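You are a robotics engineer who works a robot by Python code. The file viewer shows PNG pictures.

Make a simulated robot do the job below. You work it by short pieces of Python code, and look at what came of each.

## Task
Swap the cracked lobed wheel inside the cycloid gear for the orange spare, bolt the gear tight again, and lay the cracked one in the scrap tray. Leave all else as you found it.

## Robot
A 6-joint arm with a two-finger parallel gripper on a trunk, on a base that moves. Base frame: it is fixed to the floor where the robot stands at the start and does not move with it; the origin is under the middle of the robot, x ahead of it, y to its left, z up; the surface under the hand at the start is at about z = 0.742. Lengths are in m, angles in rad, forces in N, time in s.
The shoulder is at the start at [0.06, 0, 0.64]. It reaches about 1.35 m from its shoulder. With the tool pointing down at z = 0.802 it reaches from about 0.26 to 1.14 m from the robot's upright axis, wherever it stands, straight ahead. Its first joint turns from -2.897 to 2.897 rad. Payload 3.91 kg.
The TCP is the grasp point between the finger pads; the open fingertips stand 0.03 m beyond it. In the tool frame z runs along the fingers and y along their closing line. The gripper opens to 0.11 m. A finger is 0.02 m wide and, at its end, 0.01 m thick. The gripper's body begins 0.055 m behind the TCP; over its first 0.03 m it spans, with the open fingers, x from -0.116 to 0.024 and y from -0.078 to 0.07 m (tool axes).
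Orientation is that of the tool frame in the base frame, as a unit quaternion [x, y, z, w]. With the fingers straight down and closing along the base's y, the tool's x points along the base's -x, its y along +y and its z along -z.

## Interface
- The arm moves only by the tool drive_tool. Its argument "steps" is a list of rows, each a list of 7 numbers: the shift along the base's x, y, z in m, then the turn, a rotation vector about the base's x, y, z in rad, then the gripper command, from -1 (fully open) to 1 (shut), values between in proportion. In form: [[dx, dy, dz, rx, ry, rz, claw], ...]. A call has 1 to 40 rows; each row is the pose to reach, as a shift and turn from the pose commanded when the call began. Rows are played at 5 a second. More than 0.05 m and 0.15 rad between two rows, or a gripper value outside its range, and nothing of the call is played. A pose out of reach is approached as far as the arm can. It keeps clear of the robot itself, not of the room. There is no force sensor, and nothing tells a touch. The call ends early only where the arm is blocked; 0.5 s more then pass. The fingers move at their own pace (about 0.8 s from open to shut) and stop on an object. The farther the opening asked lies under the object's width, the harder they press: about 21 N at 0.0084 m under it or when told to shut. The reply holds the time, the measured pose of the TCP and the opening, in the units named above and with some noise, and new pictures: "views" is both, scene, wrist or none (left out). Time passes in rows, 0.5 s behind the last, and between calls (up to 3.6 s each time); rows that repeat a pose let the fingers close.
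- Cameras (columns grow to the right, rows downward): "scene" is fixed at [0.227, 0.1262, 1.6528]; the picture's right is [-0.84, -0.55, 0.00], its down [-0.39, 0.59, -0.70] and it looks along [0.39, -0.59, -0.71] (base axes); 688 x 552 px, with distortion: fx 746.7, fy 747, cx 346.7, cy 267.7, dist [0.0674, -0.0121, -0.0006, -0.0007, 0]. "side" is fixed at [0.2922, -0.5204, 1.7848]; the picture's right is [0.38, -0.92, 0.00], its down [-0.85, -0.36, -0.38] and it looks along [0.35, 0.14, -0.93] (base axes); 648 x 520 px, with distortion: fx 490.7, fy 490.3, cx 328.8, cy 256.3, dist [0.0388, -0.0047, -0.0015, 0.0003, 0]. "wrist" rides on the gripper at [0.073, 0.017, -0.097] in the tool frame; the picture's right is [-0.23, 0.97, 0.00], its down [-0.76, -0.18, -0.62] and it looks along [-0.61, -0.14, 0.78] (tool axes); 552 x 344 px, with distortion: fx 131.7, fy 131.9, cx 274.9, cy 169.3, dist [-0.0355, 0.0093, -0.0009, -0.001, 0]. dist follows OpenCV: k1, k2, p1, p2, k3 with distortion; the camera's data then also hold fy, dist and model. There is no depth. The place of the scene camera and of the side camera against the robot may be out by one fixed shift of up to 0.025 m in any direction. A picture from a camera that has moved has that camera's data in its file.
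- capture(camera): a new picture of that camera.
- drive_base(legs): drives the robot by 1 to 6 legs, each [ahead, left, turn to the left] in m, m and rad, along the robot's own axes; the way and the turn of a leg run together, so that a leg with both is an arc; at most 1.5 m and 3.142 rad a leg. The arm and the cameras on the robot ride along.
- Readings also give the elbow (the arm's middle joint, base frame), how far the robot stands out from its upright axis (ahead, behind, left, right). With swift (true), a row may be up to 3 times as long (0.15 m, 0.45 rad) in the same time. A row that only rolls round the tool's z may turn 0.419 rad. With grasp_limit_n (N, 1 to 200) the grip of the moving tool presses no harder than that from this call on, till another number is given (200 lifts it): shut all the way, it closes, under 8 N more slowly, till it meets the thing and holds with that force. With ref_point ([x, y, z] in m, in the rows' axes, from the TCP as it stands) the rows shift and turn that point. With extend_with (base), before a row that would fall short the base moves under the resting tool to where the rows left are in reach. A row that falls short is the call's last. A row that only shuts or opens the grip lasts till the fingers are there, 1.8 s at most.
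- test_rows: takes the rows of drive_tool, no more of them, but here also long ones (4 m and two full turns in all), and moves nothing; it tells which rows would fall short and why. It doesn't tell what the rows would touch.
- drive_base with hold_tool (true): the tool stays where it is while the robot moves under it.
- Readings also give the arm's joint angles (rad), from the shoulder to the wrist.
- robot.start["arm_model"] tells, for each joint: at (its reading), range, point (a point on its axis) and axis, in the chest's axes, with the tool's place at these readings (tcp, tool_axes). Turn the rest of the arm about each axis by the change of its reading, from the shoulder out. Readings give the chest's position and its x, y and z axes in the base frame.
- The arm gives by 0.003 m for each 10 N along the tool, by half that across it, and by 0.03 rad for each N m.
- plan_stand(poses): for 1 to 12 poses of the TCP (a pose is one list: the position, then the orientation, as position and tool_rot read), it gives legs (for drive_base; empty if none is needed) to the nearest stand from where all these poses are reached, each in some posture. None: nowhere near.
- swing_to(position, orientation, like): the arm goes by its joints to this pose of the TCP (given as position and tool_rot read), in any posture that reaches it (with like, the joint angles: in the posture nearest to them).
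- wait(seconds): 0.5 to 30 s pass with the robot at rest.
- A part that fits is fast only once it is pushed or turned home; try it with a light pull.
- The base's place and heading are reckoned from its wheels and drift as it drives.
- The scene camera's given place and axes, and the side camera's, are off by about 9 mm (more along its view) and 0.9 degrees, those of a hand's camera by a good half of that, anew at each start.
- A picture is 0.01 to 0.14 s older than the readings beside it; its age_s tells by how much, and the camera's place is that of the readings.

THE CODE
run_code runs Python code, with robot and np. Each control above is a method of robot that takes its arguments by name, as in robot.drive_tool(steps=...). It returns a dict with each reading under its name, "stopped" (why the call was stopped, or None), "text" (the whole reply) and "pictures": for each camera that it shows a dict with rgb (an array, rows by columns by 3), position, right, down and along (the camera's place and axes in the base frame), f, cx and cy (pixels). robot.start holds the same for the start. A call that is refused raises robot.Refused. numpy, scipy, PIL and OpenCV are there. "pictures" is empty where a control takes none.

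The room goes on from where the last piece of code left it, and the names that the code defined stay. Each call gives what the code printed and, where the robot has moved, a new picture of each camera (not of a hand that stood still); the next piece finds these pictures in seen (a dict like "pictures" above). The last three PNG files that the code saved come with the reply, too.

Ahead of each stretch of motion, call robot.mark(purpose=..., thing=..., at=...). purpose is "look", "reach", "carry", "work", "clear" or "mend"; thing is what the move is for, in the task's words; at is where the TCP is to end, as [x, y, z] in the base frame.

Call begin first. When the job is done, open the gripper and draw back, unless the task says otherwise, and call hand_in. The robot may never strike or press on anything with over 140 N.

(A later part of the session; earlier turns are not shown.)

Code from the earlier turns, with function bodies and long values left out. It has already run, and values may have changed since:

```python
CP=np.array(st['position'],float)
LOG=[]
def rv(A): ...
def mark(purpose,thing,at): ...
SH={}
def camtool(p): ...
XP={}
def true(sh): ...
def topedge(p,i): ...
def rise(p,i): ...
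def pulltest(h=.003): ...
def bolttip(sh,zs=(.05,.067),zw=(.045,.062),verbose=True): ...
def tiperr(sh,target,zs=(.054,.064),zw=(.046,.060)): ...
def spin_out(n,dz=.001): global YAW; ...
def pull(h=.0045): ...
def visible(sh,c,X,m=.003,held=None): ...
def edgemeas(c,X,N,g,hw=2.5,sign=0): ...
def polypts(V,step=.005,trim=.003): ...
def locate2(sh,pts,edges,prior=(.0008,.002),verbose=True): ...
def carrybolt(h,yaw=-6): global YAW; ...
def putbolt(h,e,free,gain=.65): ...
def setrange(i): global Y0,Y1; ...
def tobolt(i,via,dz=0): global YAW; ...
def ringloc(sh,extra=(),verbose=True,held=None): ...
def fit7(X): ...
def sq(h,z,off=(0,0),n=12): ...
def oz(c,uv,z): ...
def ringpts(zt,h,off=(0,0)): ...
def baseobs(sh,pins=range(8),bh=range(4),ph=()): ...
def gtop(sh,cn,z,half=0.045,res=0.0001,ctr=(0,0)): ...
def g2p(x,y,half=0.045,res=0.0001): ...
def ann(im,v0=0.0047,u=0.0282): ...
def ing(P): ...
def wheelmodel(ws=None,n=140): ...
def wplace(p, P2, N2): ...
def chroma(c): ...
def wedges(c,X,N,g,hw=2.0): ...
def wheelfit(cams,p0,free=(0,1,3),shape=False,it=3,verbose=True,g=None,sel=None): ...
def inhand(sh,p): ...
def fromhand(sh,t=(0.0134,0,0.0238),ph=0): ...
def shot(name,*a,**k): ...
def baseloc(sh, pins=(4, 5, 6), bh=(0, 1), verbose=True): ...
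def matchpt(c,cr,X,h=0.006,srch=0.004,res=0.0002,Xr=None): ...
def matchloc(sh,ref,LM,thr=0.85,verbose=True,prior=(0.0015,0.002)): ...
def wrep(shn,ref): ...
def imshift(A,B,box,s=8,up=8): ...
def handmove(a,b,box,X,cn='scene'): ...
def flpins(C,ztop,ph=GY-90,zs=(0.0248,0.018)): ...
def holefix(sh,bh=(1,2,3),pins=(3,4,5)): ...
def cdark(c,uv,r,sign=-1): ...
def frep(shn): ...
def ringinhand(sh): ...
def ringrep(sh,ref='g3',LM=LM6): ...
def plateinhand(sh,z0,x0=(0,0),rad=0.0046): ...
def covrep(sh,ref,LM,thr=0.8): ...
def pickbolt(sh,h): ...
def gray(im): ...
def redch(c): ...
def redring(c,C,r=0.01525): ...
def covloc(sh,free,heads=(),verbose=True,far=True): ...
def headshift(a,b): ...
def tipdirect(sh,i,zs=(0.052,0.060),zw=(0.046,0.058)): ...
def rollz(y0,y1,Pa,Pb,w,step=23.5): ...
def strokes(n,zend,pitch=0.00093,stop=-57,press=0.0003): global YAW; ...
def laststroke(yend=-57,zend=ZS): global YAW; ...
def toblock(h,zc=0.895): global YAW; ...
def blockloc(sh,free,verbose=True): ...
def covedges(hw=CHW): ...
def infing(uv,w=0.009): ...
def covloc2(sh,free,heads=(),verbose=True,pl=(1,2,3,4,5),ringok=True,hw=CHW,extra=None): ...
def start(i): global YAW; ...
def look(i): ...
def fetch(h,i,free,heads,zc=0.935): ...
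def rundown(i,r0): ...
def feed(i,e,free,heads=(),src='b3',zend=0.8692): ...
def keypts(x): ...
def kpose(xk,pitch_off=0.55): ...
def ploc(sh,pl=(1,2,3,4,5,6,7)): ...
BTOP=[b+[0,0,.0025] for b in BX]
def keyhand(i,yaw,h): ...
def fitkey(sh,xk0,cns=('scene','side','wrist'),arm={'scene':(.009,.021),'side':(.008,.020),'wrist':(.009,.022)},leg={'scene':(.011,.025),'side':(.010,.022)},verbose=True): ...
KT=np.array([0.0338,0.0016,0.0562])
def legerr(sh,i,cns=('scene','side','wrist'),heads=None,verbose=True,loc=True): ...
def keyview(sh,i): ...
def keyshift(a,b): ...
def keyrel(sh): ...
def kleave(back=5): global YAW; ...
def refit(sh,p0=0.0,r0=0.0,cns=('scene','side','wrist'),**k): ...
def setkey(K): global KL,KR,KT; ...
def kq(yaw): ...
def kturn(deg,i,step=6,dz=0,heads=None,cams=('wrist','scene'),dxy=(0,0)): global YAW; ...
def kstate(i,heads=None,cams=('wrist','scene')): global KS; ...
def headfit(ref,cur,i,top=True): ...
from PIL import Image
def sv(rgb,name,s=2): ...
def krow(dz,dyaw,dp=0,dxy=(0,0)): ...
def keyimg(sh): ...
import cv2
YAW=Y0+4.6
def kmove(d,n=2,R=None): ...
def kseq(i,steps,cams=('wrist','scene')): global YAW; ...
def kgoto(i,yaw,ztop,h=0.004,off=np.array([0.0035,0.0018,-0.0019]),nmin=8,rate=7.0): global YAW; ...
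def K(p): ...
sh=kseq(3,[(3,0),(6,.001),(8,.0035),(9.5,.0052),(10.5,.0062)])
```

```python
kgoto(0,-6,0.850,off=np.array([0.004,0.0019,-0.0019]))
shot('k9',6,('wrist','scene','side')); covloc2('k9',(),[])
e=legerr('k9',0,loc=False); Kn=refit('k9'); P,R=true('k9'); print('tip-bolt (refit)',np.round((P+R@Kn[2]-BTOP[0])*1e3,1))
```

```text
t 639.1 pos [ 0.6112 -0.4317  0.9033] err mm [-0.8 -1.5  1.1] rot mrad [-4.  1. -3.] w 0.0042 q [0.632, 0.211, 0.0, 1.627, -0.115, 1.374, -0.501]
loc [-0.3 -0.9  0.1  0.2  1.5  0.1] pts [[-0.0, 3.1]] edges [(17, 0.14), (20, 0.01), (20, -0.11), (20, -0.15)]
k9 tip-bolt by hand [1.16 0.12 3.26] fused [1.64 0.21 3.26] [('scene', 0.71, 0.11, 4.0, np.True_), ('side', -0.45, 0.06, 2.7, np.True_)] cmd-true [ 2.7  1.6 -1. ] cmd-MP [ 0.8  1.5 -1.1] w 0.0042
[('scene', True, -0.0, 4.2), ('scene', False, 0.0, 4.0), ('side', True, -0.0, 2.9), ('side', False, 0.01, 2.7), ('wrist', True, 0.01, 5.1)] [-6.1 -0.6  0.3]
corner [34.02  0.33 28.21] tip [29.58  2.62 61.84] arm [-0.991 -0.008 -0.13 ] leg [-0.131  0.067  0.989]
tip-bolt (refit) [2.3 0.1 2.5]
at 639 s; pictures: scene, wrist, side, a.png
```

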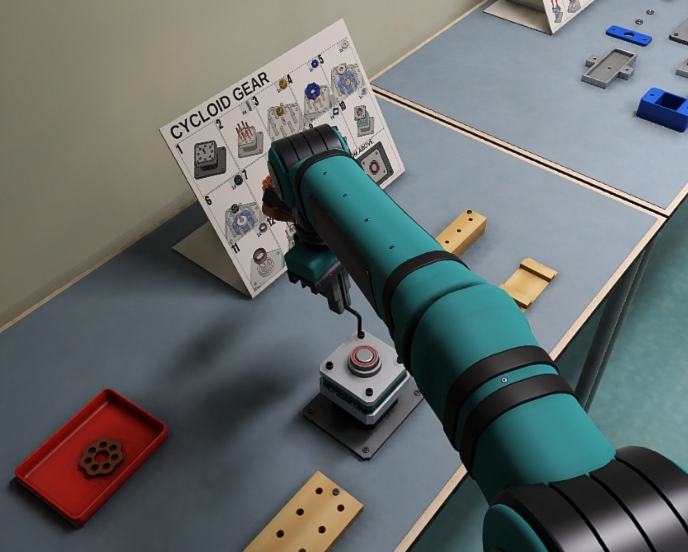

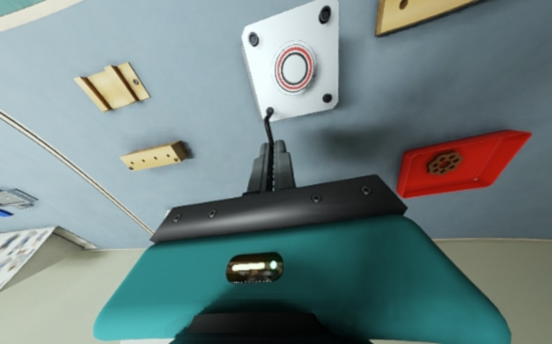

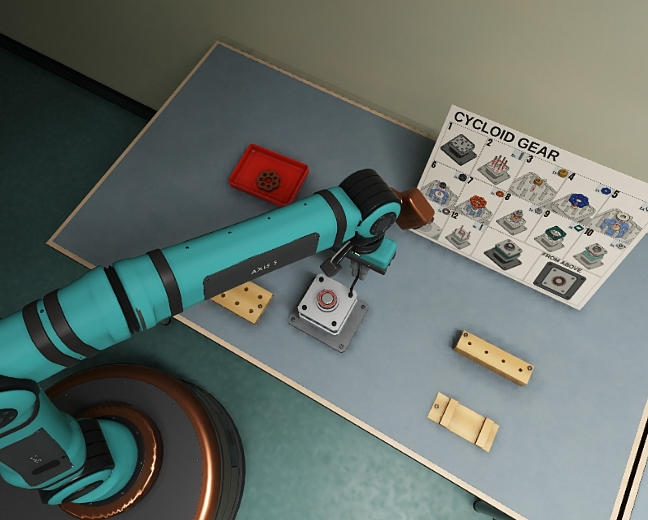

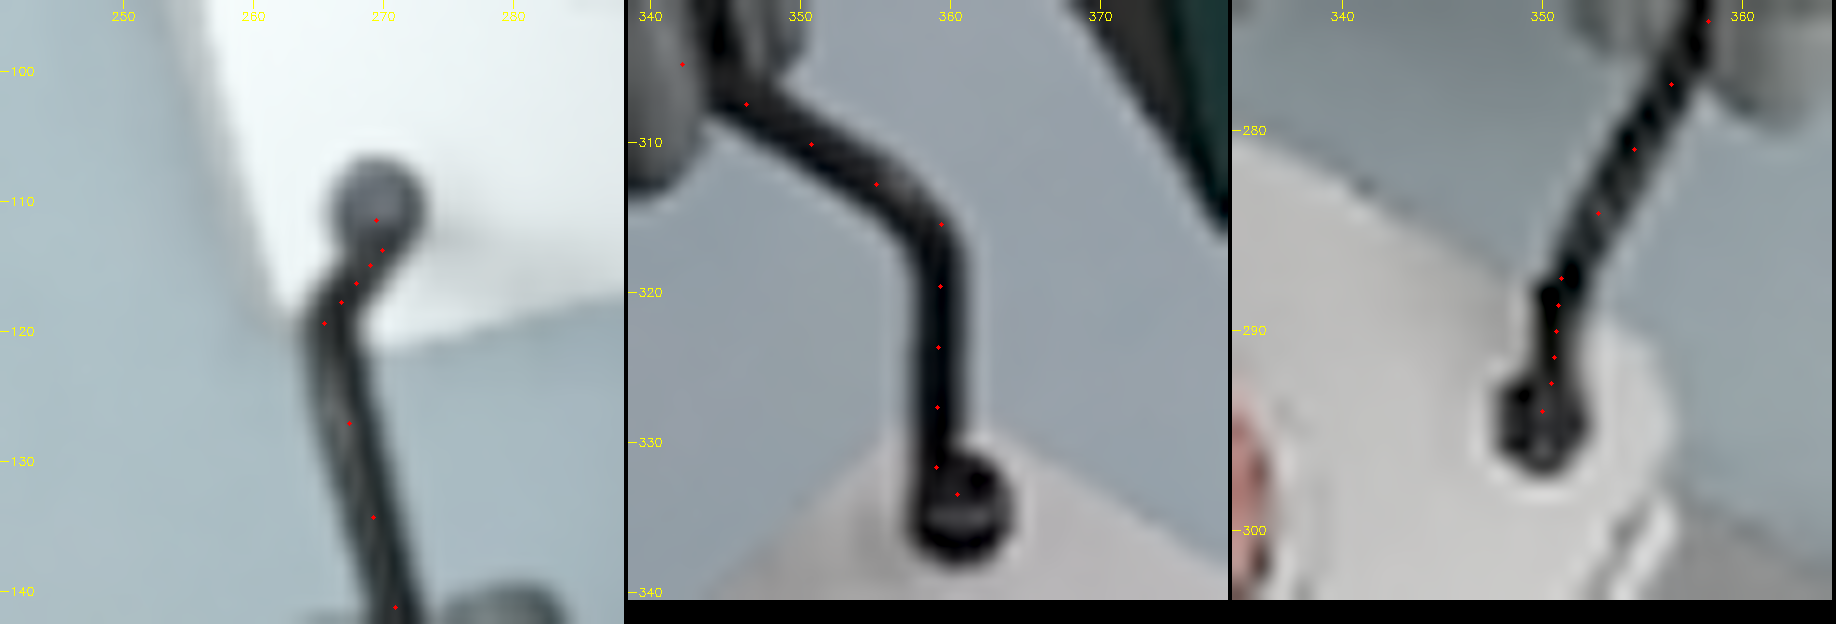

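```python
setkey(Kn)
mark('work','bolts',CP+[-.002,0,-.007])
kmove([-.0018,-.0001,-.0017],2,R=kq(YAW))
shot('k10',6,('wrist','scene','side')); covloc2('k10',(),[]); e=legerr('k10',0,loc=False); keyview('k10',0)
```

```text
t 639.9 pos [ 0.6088 -0.4297  0.9019] err mm [-2.2  0.1  1.8] rot mrad [ 0. -4. -4.] w 0.0042 q [0.63, 0.209, 0.0, 1.634, -0.122, 1.372, -0.499]
loc [-0.   0.   0.6  0.5  1.8 -0.4] pts [[-0.1, 3.6]] edges [(18, 0.16), (20, 0.06), (20, -0.1), (20, -0.19)]
k10 tip-bolt by hand [-0.29  0.1   0.54] fused [-0.21  0.21  0.54] [('scene', 0.18, 0.04, 3.9, np.True_), ('side', 0.19, 0.09, 3.1, np.True_)] cmd-true [ 3.9  1.7 -1.1] cmd-MP [ 2.2 -0.1 -1.8] w 0.0042
at 640 s; pictures: scene, wrist, side, a.png
```

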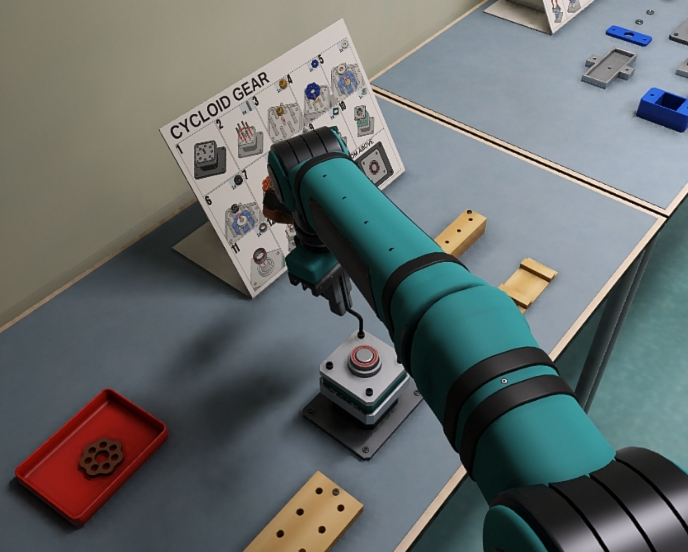

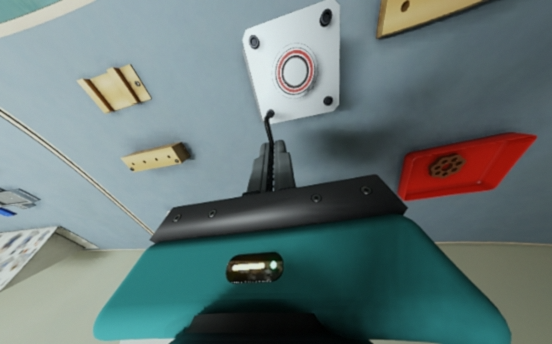

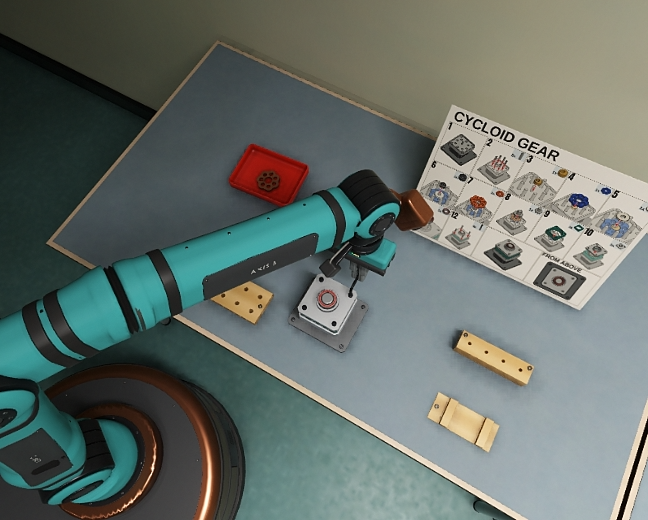

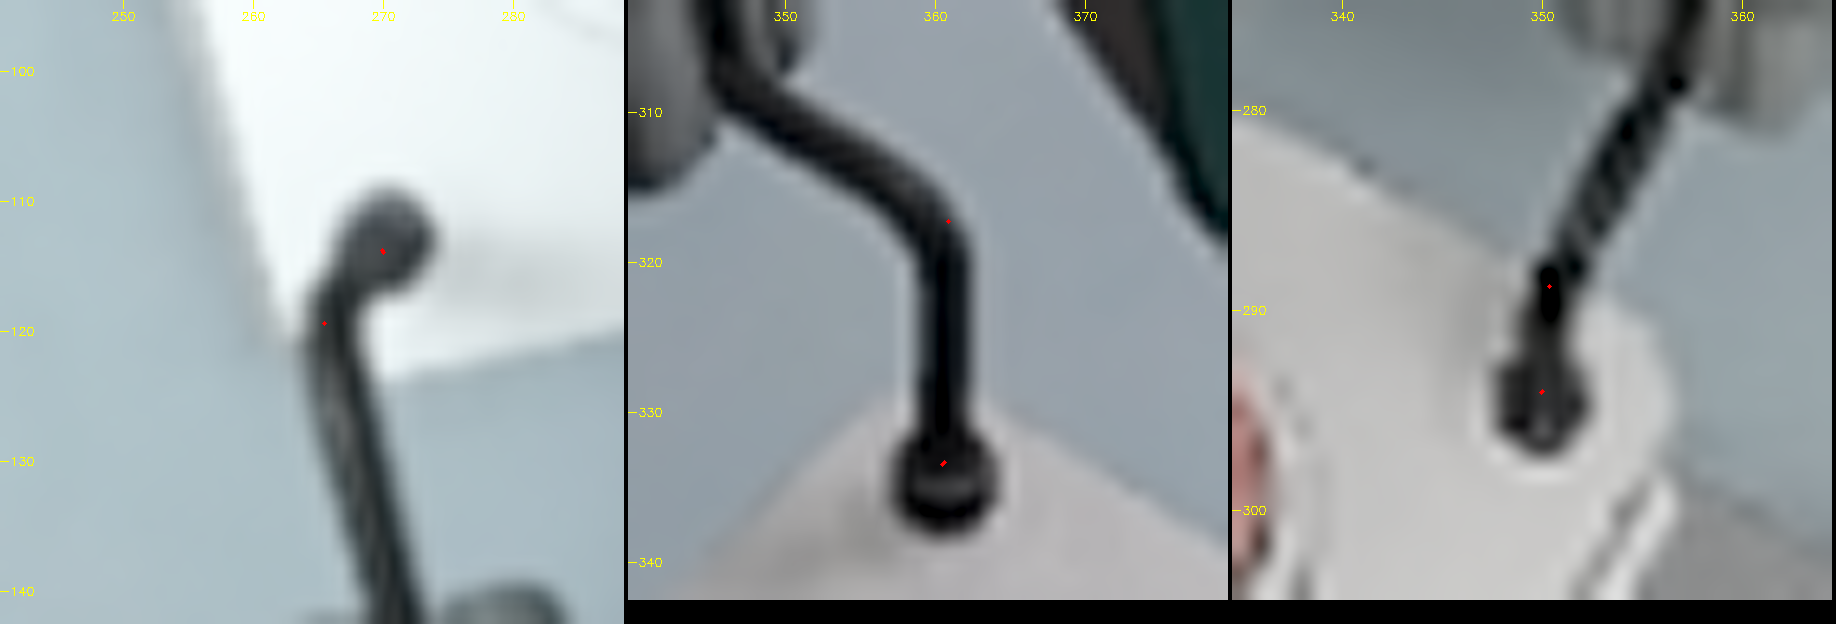

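```python
sh=kseq(0,[(0,-.002),(0,-.004),(-3,-.0048),(-8,-.0048),(-13,-.0048),(-18,-.0048),(-23,-.0048),(-28,-.0048),(-33,-.0048),(-38,-.0048)]); keyview(sh,0)
```

```text
t23 yaw -44 tip-bolt [ 0.1 -0.2  4.1] defl tcp [0.1 0.  0.9] tip [ 0.2 -0.2  0.8] cmd-MP [ 1.   1.1 -2. ] yaw lag 1.0 1.8 key (0.04, 1.4) w 0.0042
at 642 s; pictures: scene, wrist, side, a.png
```

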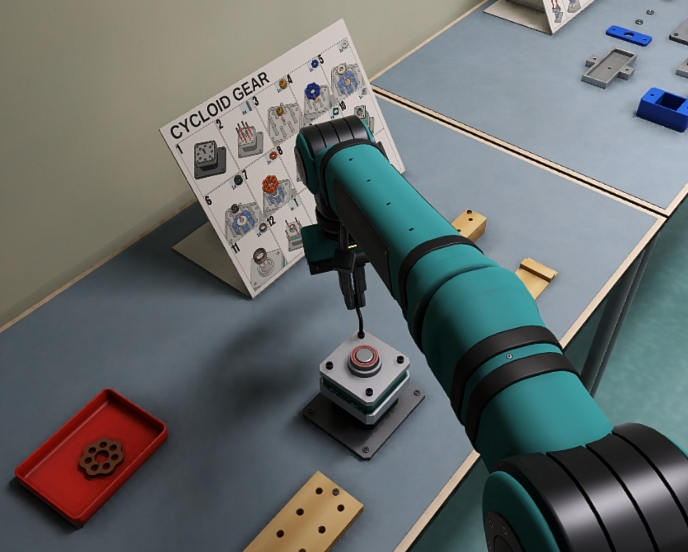

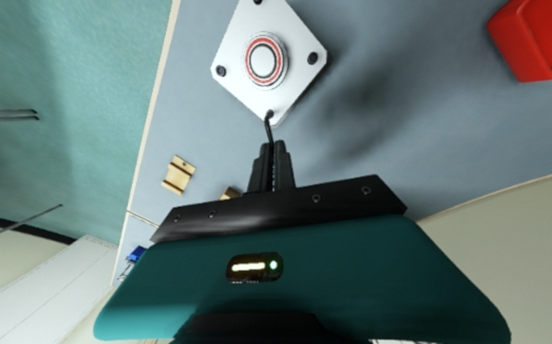

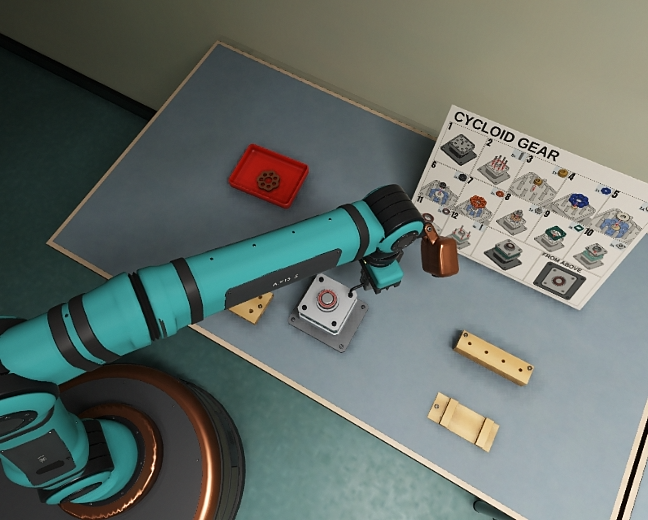

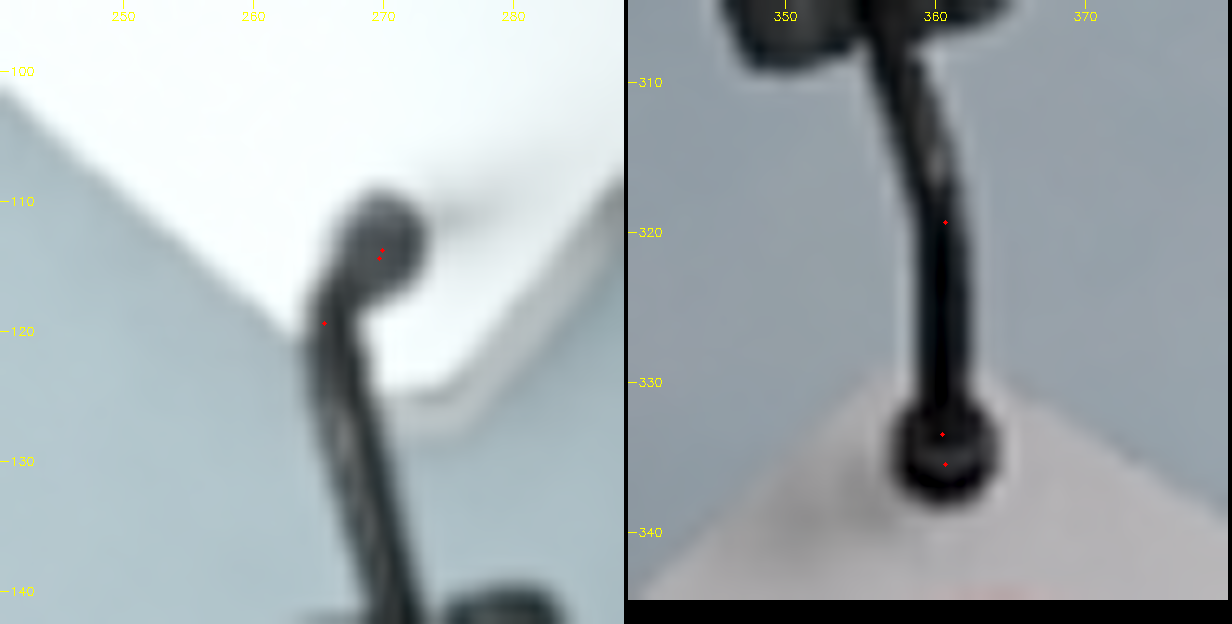

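```python
sh=kturn(-56,0,step=7,dz=-.0008); keyview(sh,0)
```

```text
t24 yaw -100 tip-bolt [-0.1 -0.4  3.4] defl tcp [ 0.1 -0.3 -0.9] tip [-0.1 -0.4 -0.7] cmd-MP [ 2.6  0.9 -2.2] yaw lag 0.1 1.9 key (-0.04, 0.8) w 0.0042
at 645 s; pictures: scene, wrist, side, a.png
```

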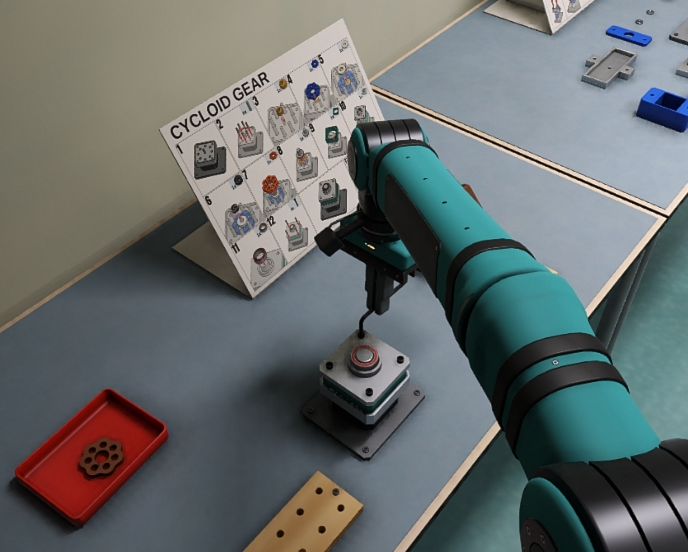

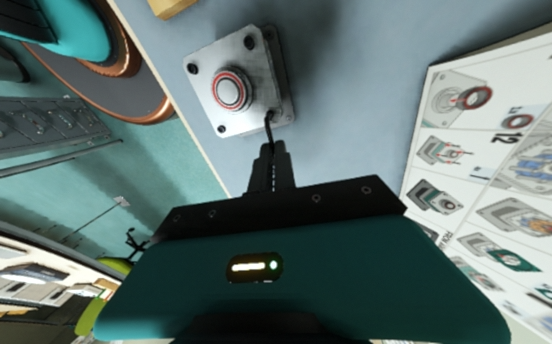

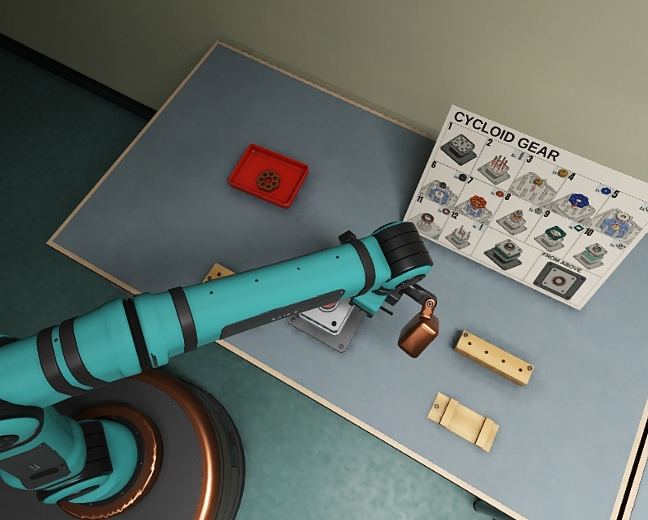

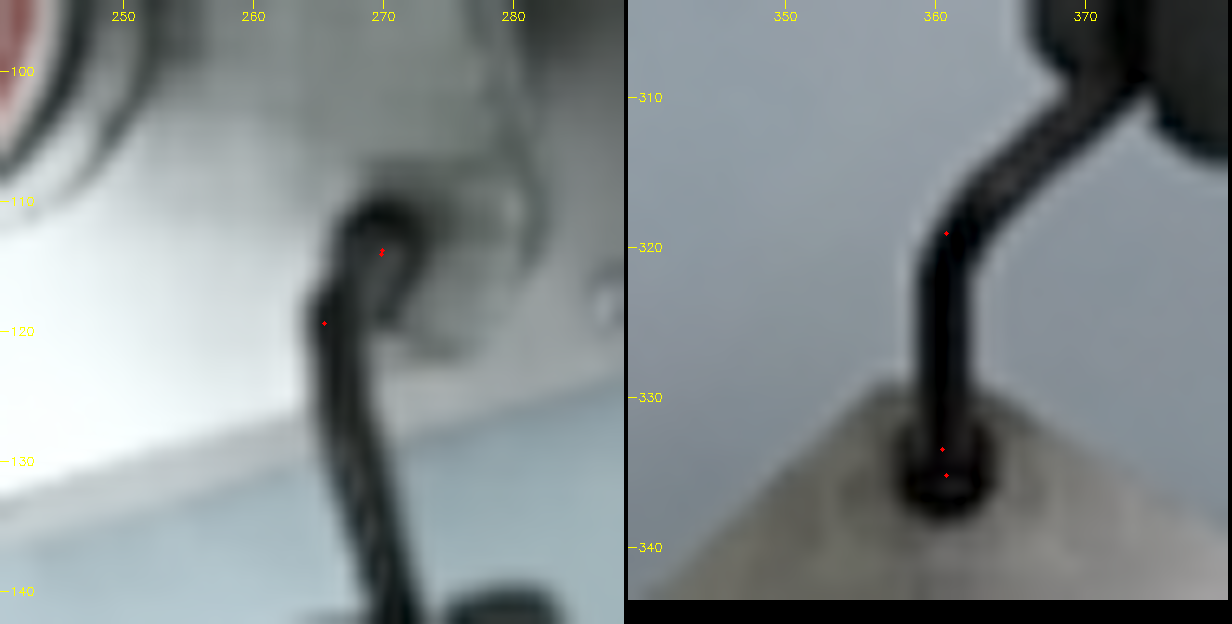

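```python
Kx=refit(sh,cns=('scene','wrist')); P,R=true(sh); print('tip-bolt (refit)',np.round((P+R@Kx[2]-BTOP[0])*1e3,1))
sh=kturn(-45,0,step=6.5,dz=-.0005); print(LOG[-1]['q']); keyview(sh,0)
```

```text
[('scene', True, 0.18, 4.3), ('scene', False, -0.0, 4.1), ('wrist', True, -0.0, 5.1)] [-99.9  -1.   -0.4]
corner [34.56  0.39 28.03] tip [29.61  2.56 61.6 ] arm [-0.989 -0.007 -0.145] leg [-0.146  0.064  0.987]
tip-bolt (refit) [-0.4 -0.  -3.2]
t25 yaw -145 tip-bolt [-0.5  0.8  4. ] defl tcp [-0.4  0.9 -0.8] tip [-0.6  0.7 -0.7] cmd-MP [ 1.7  2.8 -2.9] yaw lag 11.5 15.1 key (-0.59, 0.5) w 0.0046
[0.796, 0.141, 0.0, 1.73, 0.141, 1.312, 1.677]
at 647 s; pictures: scene, wrist, side, a.png
```

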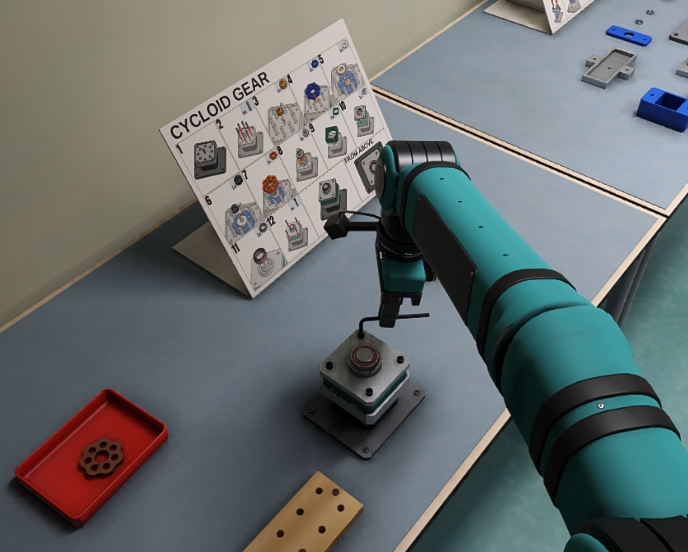

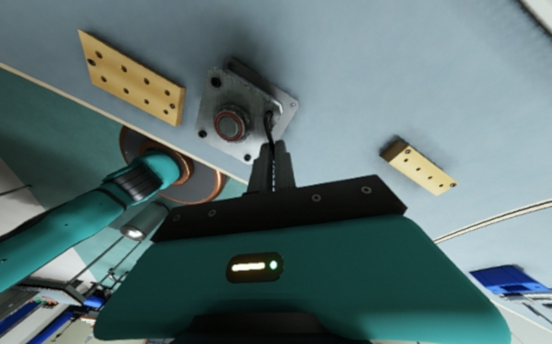

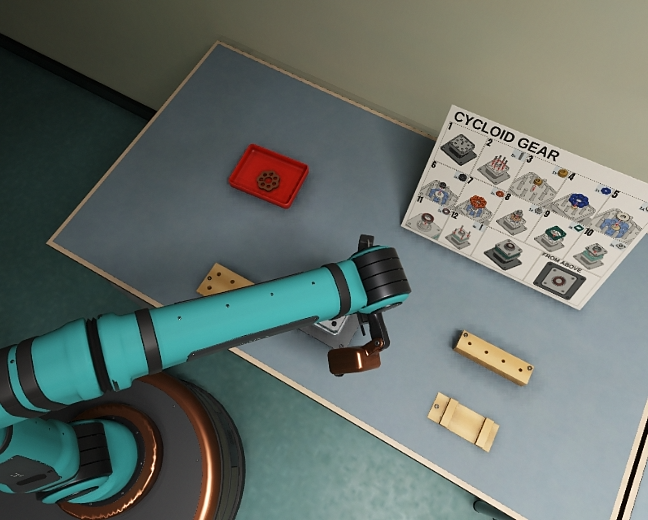

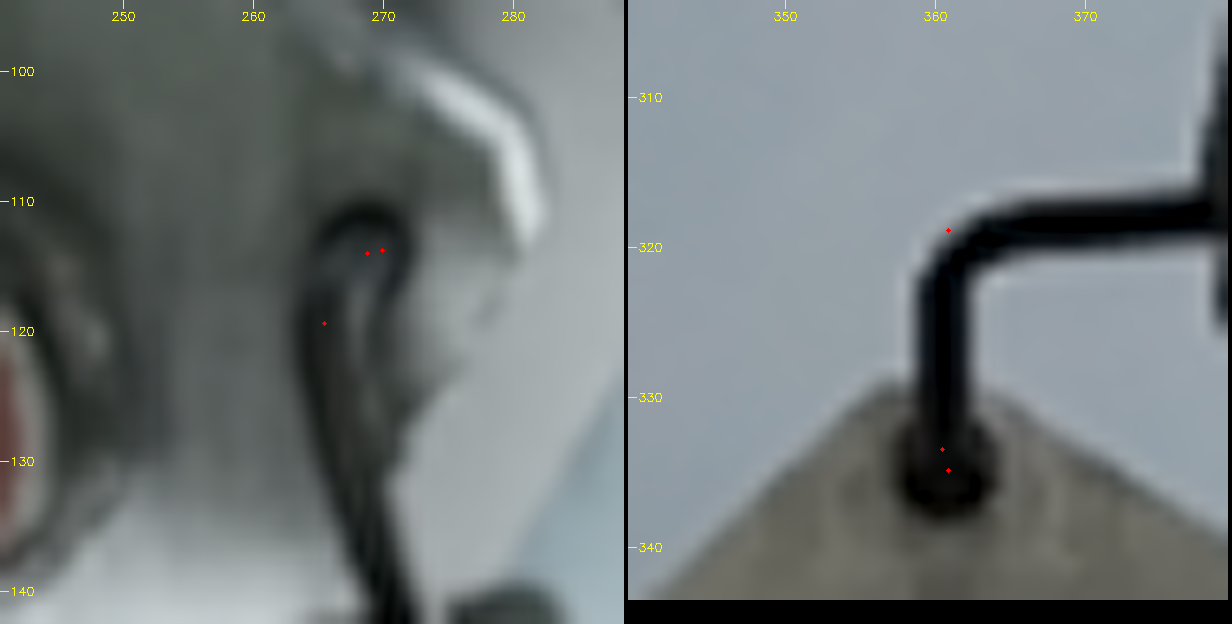

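```python
sh=kturn(-28,0,step=5.6); print(LOG[-1]['q'])
```

```text
t26 yaw -173 tip-bolt [-0.3  3.9  3. ] defl tcp [-0.1  3.9 -1.8] tip [-0.3  3.9 -1.7] cmd-MP [ 1.5  4.9 -2.9] yaw lag 14.3 15.9 key (-2.31, -4.9) w 0.0054
[0.789, 0.091, 0.0, 1.791, 0.147, 1.23, 2.164]
at 648 s; pictures: scene, wrist, side
```

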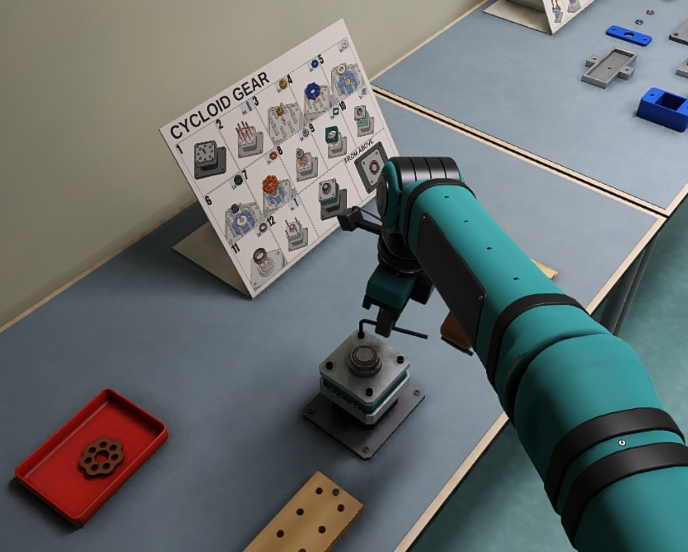

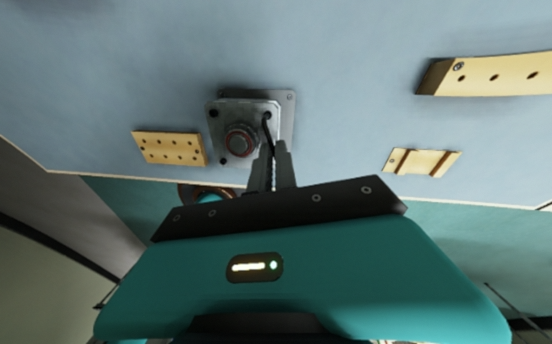

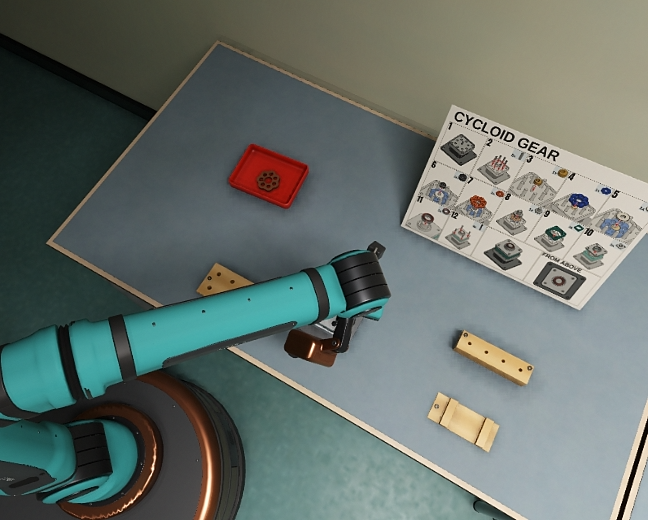

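```python
mark('carry','hex key',CP+[0,0,.007])
sh=kseq(0,[(3.5,0),(7,.001),(9,.0035),(10.5,.0055),(11.5,.0068)],cams=('wrist','scene','side')); keyview(sh,0)
```

```text
t27 yaw -162 tip-bolt [-0.5 -2.4 -0.6] defl tcp [-0.7 -2.4  1.6] tip [-0.6 -2.5  1.5] cmd-MP [ 2.5  0.7 -0.7] yaw lag 1.2 1.4 key (-0.34, -1.6) w 0.0041
at 650 s; pictures: scene, wrist, side, a.png
```

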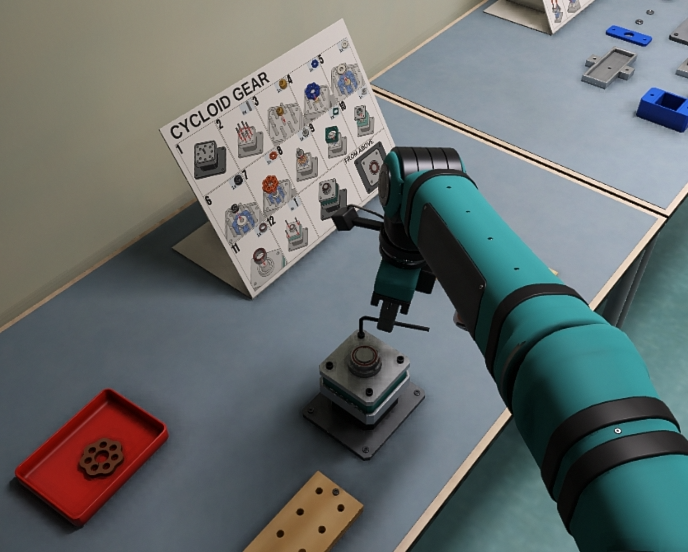

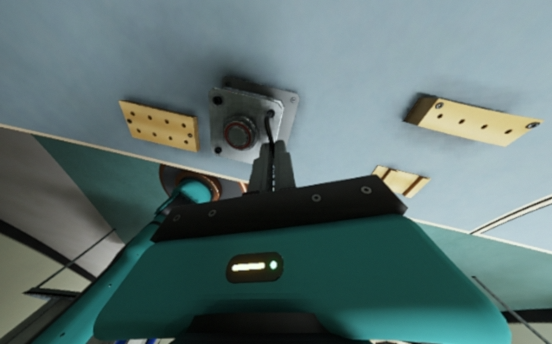

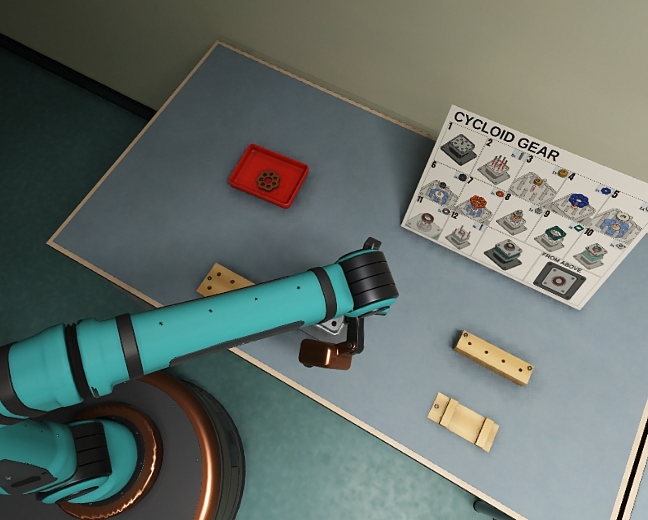

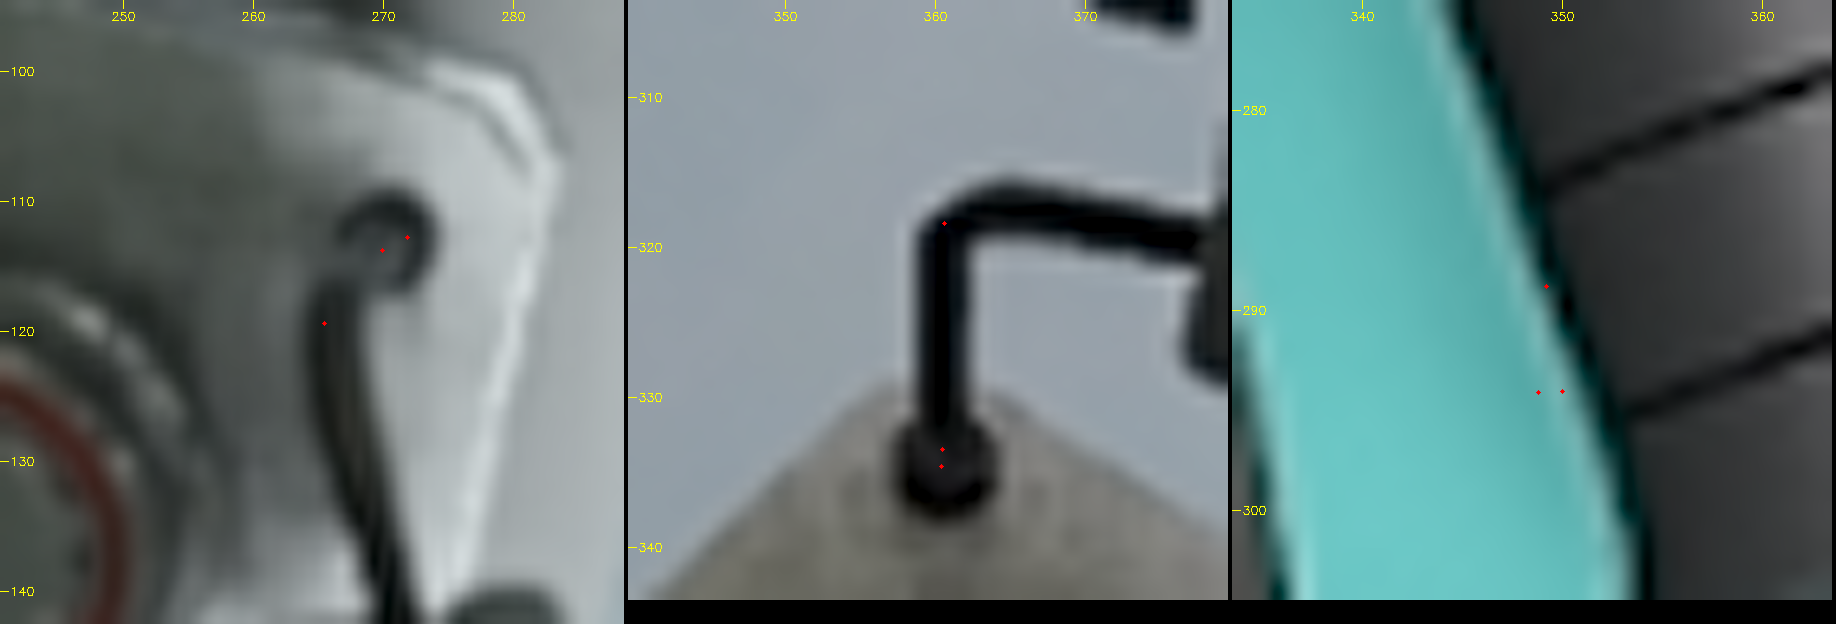

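```python
for s in ['t24','t25','t26','t27']:
    S=SH[s]; print(s,'cmd tip',np.round(S['CP']+S['CR']@KT,4),'meas tip',np.round(S['MP']+S['MR']@KT,4),'cam',np.round(camtool(S['wrist'])[0]+camtool(S['wrist'])[1]@KT,4))
for L in LOG:
    if L['t']<33: print(round(L['t'],1),np.round(L['CP'],4),np.round(np.degrees(rv(L['CR'])),1),'x',np.round(L['CR'][:,0],2),'z',np.round(L['CR'][:,2],2),L['CW'],L['MW'],np.round((L['MP']-L['CP'])*1e3,1),L['q'])
for s in ['s9','s10','s11','s12']: print(s,SH[s]['t'],[c for c in ('scene','side','wrist') if c in SH[s]])
print({k:np.round(v,4) for k,v in XP.items()})
```

```text
t24 cmd tip [ 0.5736 -0.4274  0.837 ] meas tip [ 0.5705 -0.4283  0.8392] cam [ 0.5711 -0.4289  0.8398]
t25 cmd tip [ 0.5736 -0.4274  0.8365] meas tip [ 0.5715 -0.4301  0.8393] cam [ 0.5714 -0.4304  0.8387]
t26 cmd tip [ 0.5736 -0.4274  0.8365] meas tip [ 0.5719 -0.4322  0.8392] cam [ 0.5707 -0.4331  0.8388]
t27 cmd tip [ 0.5736 -0.4274  0.8433] meas tip [ 0.5711 -0.4281  0.844 ] cam [ 0.5704 -0.4296  0.8447]
4.2 [ 0.565 -0.3    0.925] [ 68.9 166.3   0. ] x [-0.71  0.71  0.  ] z [ 0.  0. -1.] 0.08 0.0798 [-0.6  0.2  1.3] [0.538, -0.003, 0.0, 1.843, -0.002, 1.302, 0.246]
6.0 [ 0.54  -0.475  0.915] [100.7 149.2   0. ] x [-0.37  0.93  0.  ] z [ 0.  0. -1.] 0.05 0.0506 [-3.6 -1.8  1.6] [0.787, 0.141, 0.0, 1.688, 0.002, 1.309, 0.401]
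8.6 [ 0.396  -0.7411  0.834 ] [108.2 113.   30.3] x [-0.04  1.    0.  ] z [ 0.5   0.02 -0.87] 0.02 0.0197 [-0.6 -2.2 -0.2] [1.271, 0.365, 0.0, 1.592, 0.572, 1.112, 0.016]
10.1 [ 0.416  -0.725   0.7769] [109.5 111.5  29.9] x [-0.02  1.   -0.  ] z [ 0.5   0.01 -0.87] 0.013 0.0128 [-2.5 -0.6  0.4] [1.239, 0.375, 0.0, 1.681, 0.602, 1.0, 0.003]
11.4 [ 0.4173 -0.725   0.7747] [109.5 111.5  29.9] x [-0.02  1.    0.  ] z [ 0.5   0.01 -0.87] 0 0.0045 [-1.9 -0.3  4.7] [1.237, 0.375, 0.0, 1.682, 0.602, 0.993, 0.005]
15.7 [ 0.5552 -0.6848  0.8344] [ -25.7 -145.6   84. ] x [-0.94  0.34  0.  ] z [-0.3  -0.81 -0.5 ] 0.0 0.0045 [-2.3 -0.5  1.3] [0.752, 0.372, 0.0, 1.723, -1.25, 0.995, 0.319]
16.9 [ 0.5541 -0.6852  0.8219] [ -25.7 -145.6   84. ] x [-0.94  0.34  0.  ] z [-0.3  -0.81 -0.5 ] 0.0 0.0045 [-1.7 -1.5  0.9] [0.754, 0.38, 0.0, 1.733, -1.262, 0.988, 0.34]
18.0 [ 0.5549 -0.6846  0.8149] [ -25.7 -145.6   84. ] x [-0.94  0.34  0.  ] z [-0.3  -0.81 -0.5 ] 0 0.0045 [-2.8 -1.6  1.8] [0.754, 0.386, 0.0, 1.74, -1.269, 0.986, 0.354]
19.1 [ 0.5549 -0.6846  0.7969] [ -25.7 -145.6   84. ] x [-0.94  0.34  0.  ] z [-0.3  -0.81 -0.5 ] 0.0 0.0045 [-2.3 -1.6  1.7] [0.754, 0.4, 0.0, 1.754, -1.286, 0.977, 0.386]
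20.5 [ 0.5549 -0.6846  0.7969] [ -25.7 -145.6   84. ] x [-0.94  0.34  0.  ] z [-0.3  -0.81 -0.5 ] 0.018 0.0184 [-2.5 -1.1  1.6] [0.754, 0.398, 0.0, 1.756, -1.29, 0.977, 0.391]
26.7 [ 0.5476 -0.7056  0.843 ] [177.3 -31.3   0. ] x [ 0.94 -0.34  0.  ] z [ 0. -0. -1.] 0.018 0.0184 [-2.7 -1.5  1.1] [0.97, 0.473, 0.0, 1.353, 0.002, 1.314, 2.52]
28.1 [ 0.5542 -0.7154  0.8016] [179.8  -9.4   0. ] x [ 0.99 -0.1   0.  ] z [ 0. -0. -1.] 0.014 0.0145 [-3.  -1.7  2.3] [0.97, 0.508, 0.0, 1.37, 0.002, 1.257, 2.278]
29.0 [ 0.5542 -0.7154  0.8016] [179.8  -9.4   0. ] x [ 0.99 -0.1   0.  ] z [ 0.  0. -1.] 0 0.0039 [-2.6 -1.8  2.5] [0.969, 0.51, 0.0, 1.368, 0.0, 1.26, 2.279]
32.2 [ 0.5407 -0.424   0.9094] [179.8  -9.4   0. ] x [ 0.99 -0.1   0.  ] z [ 0. -0. -1.] 0.0 0.0039 [-2.2 -0.8  2.5] [0.726, 0.087, 0.0, 1.765, 0.0, 1.288, 2.522]
s9 19.1 ['scene', 'side', 'wrist']
s10 26.7 ['scene', 'side', 'wrist']
s11 29.0 ['scene', 'side', 'wrist']
s12 32.2 ['scene', 'side', 'wrist']
{'B0': array([ 0.5702, -0.4292,  0.8404]), 'B1': array([ 0.5034, -0.4219,  0.8404]), 'B2': array([ 0.5108, -0.3551,  0.8403]), 'B3': array([ 0.5776, -0.3625,  0.8403]), 'BL': array([ 0.7989, -0.4636,  0.7463]), 'BR': array([ 0.7579, -0.8847,  0.7455]), 'G1': array([ 0.4854, -0.4451,  0.7506]), 'G2': array([ 0.4984, -0.3279,  0.7506]), 'H0': array([ 0.5885, -0.6856,  0.7755]), 'H1': array([ 0.5847, -0.7215,  0.7755]), 'H2': array([ 0.5809, -0.7573,  0.7755]), 'H3': array([ 0.5769, -0.7931,  0.7755]), 'Hc0': array([ 0.5712, -0.6625,  0.7757]), 'Hc0b': array([ 0.5717, -0.6627,  0.7424]), 'Hc1': array([ 0.5549, -0.8115,  0.7757]), 'Hc2': array([ 0.6115, -0.6666,  0.775 ]), 'Hs0': array([ 0.6024, -0.6728,  0.777 ]), 'Hs1': array([ 0.5873, -0.8083,  0.7768]), 'Kc0': array([ 0.4788, -0.6622,  0.7441]), 'Kc1': array([ 0.4227,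 -0.656 ,  0.744 ]), 'Ks': array([ 0.4498, -0.667 ,  0.7456]), 'P0': array([ 0.5145, -0.2423,  0.7576]), 'P1': array([ 0.5184, -0.2066,  0.7575]), 'P2': array([ 0.5224, -0.1707,  0.7575]), 'P3': array([ 0.5262, -0.1351,  0.7575]), 'P4': array([ 0.4788, -0.2384,  0.7575]), 'P5': array([ 0.4827, -0.2026,  0.7575]), 'P6': array([ 0.4865, -0.1668,  0.7575]), 'P7': array([ 0.4903, -0.131 ,  0.7575]), 'Pc0': array([ 0.5325, -0.2658,  0.7562]), 'Pc1': array([ 0.4564, -0.2571,  0.7561]), 'Ps': array([ 0.4954, -0.252 ,  0.759 ]), 'TL': array([ 0.9493, -0.4804,  1.0053]), 'keytip': array([ 0.4248, -0.677 ,  0.7573]), 'ks6': array([ 0.5843, -0.719 ,  0.791 ]), 'kt6': array([ 0.4987, -0.689 ,  0.8227]), 'RING': array([ 0.5404, -0.3924,  0.8556])}
at 650 s; pictures: none, as the robot has not moved
```

```python
def crop(rgb,x0,x1,y0,y1,s,g=.8):
    a=np.clip(rgb[y0:y1,x0:x1],0,255); a=(255*(a/255)**g).astype(np.uint8)
    return cv2.resize(a,None,fx=s,fy=s,interpolation=cv2.INTER_CUBIC)
st=robot.start['pictures']; print(st.keys())
a=crop(st['scene']['rgb'],420,580,190,330,5); b=crop(st['side']['rgb'],400,560,320,460,5)
Image.fromarray(np.hstack([a,b])).save('a.png')
a=crop(SH['s9']['scene']['rgb'],400,580,150,330,4); b=crop(SH['s9']['side']['rgb'],380,560,290,470,4)
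c=crop(SH['s10']['scene']['rgb'],400,580,150,330,4); d=crop(SH['s10']['side']['rgb'],380,560,290,470,4)
Image.fromarray(np.vstack([np.hstack([a,b]),np.hstack([c,d])])).save('b.png')
Image.fromarray(np.vstack([crop(SH[s]['wrist']['rgb'],130,420,30,220,3) for s in ('s9','s10','s11')])).save('c.png')
```

```text
dict_keys(['scene', 'wrist', 'side'])
at 650 s; pictures: a.png, b.png, c.png
```

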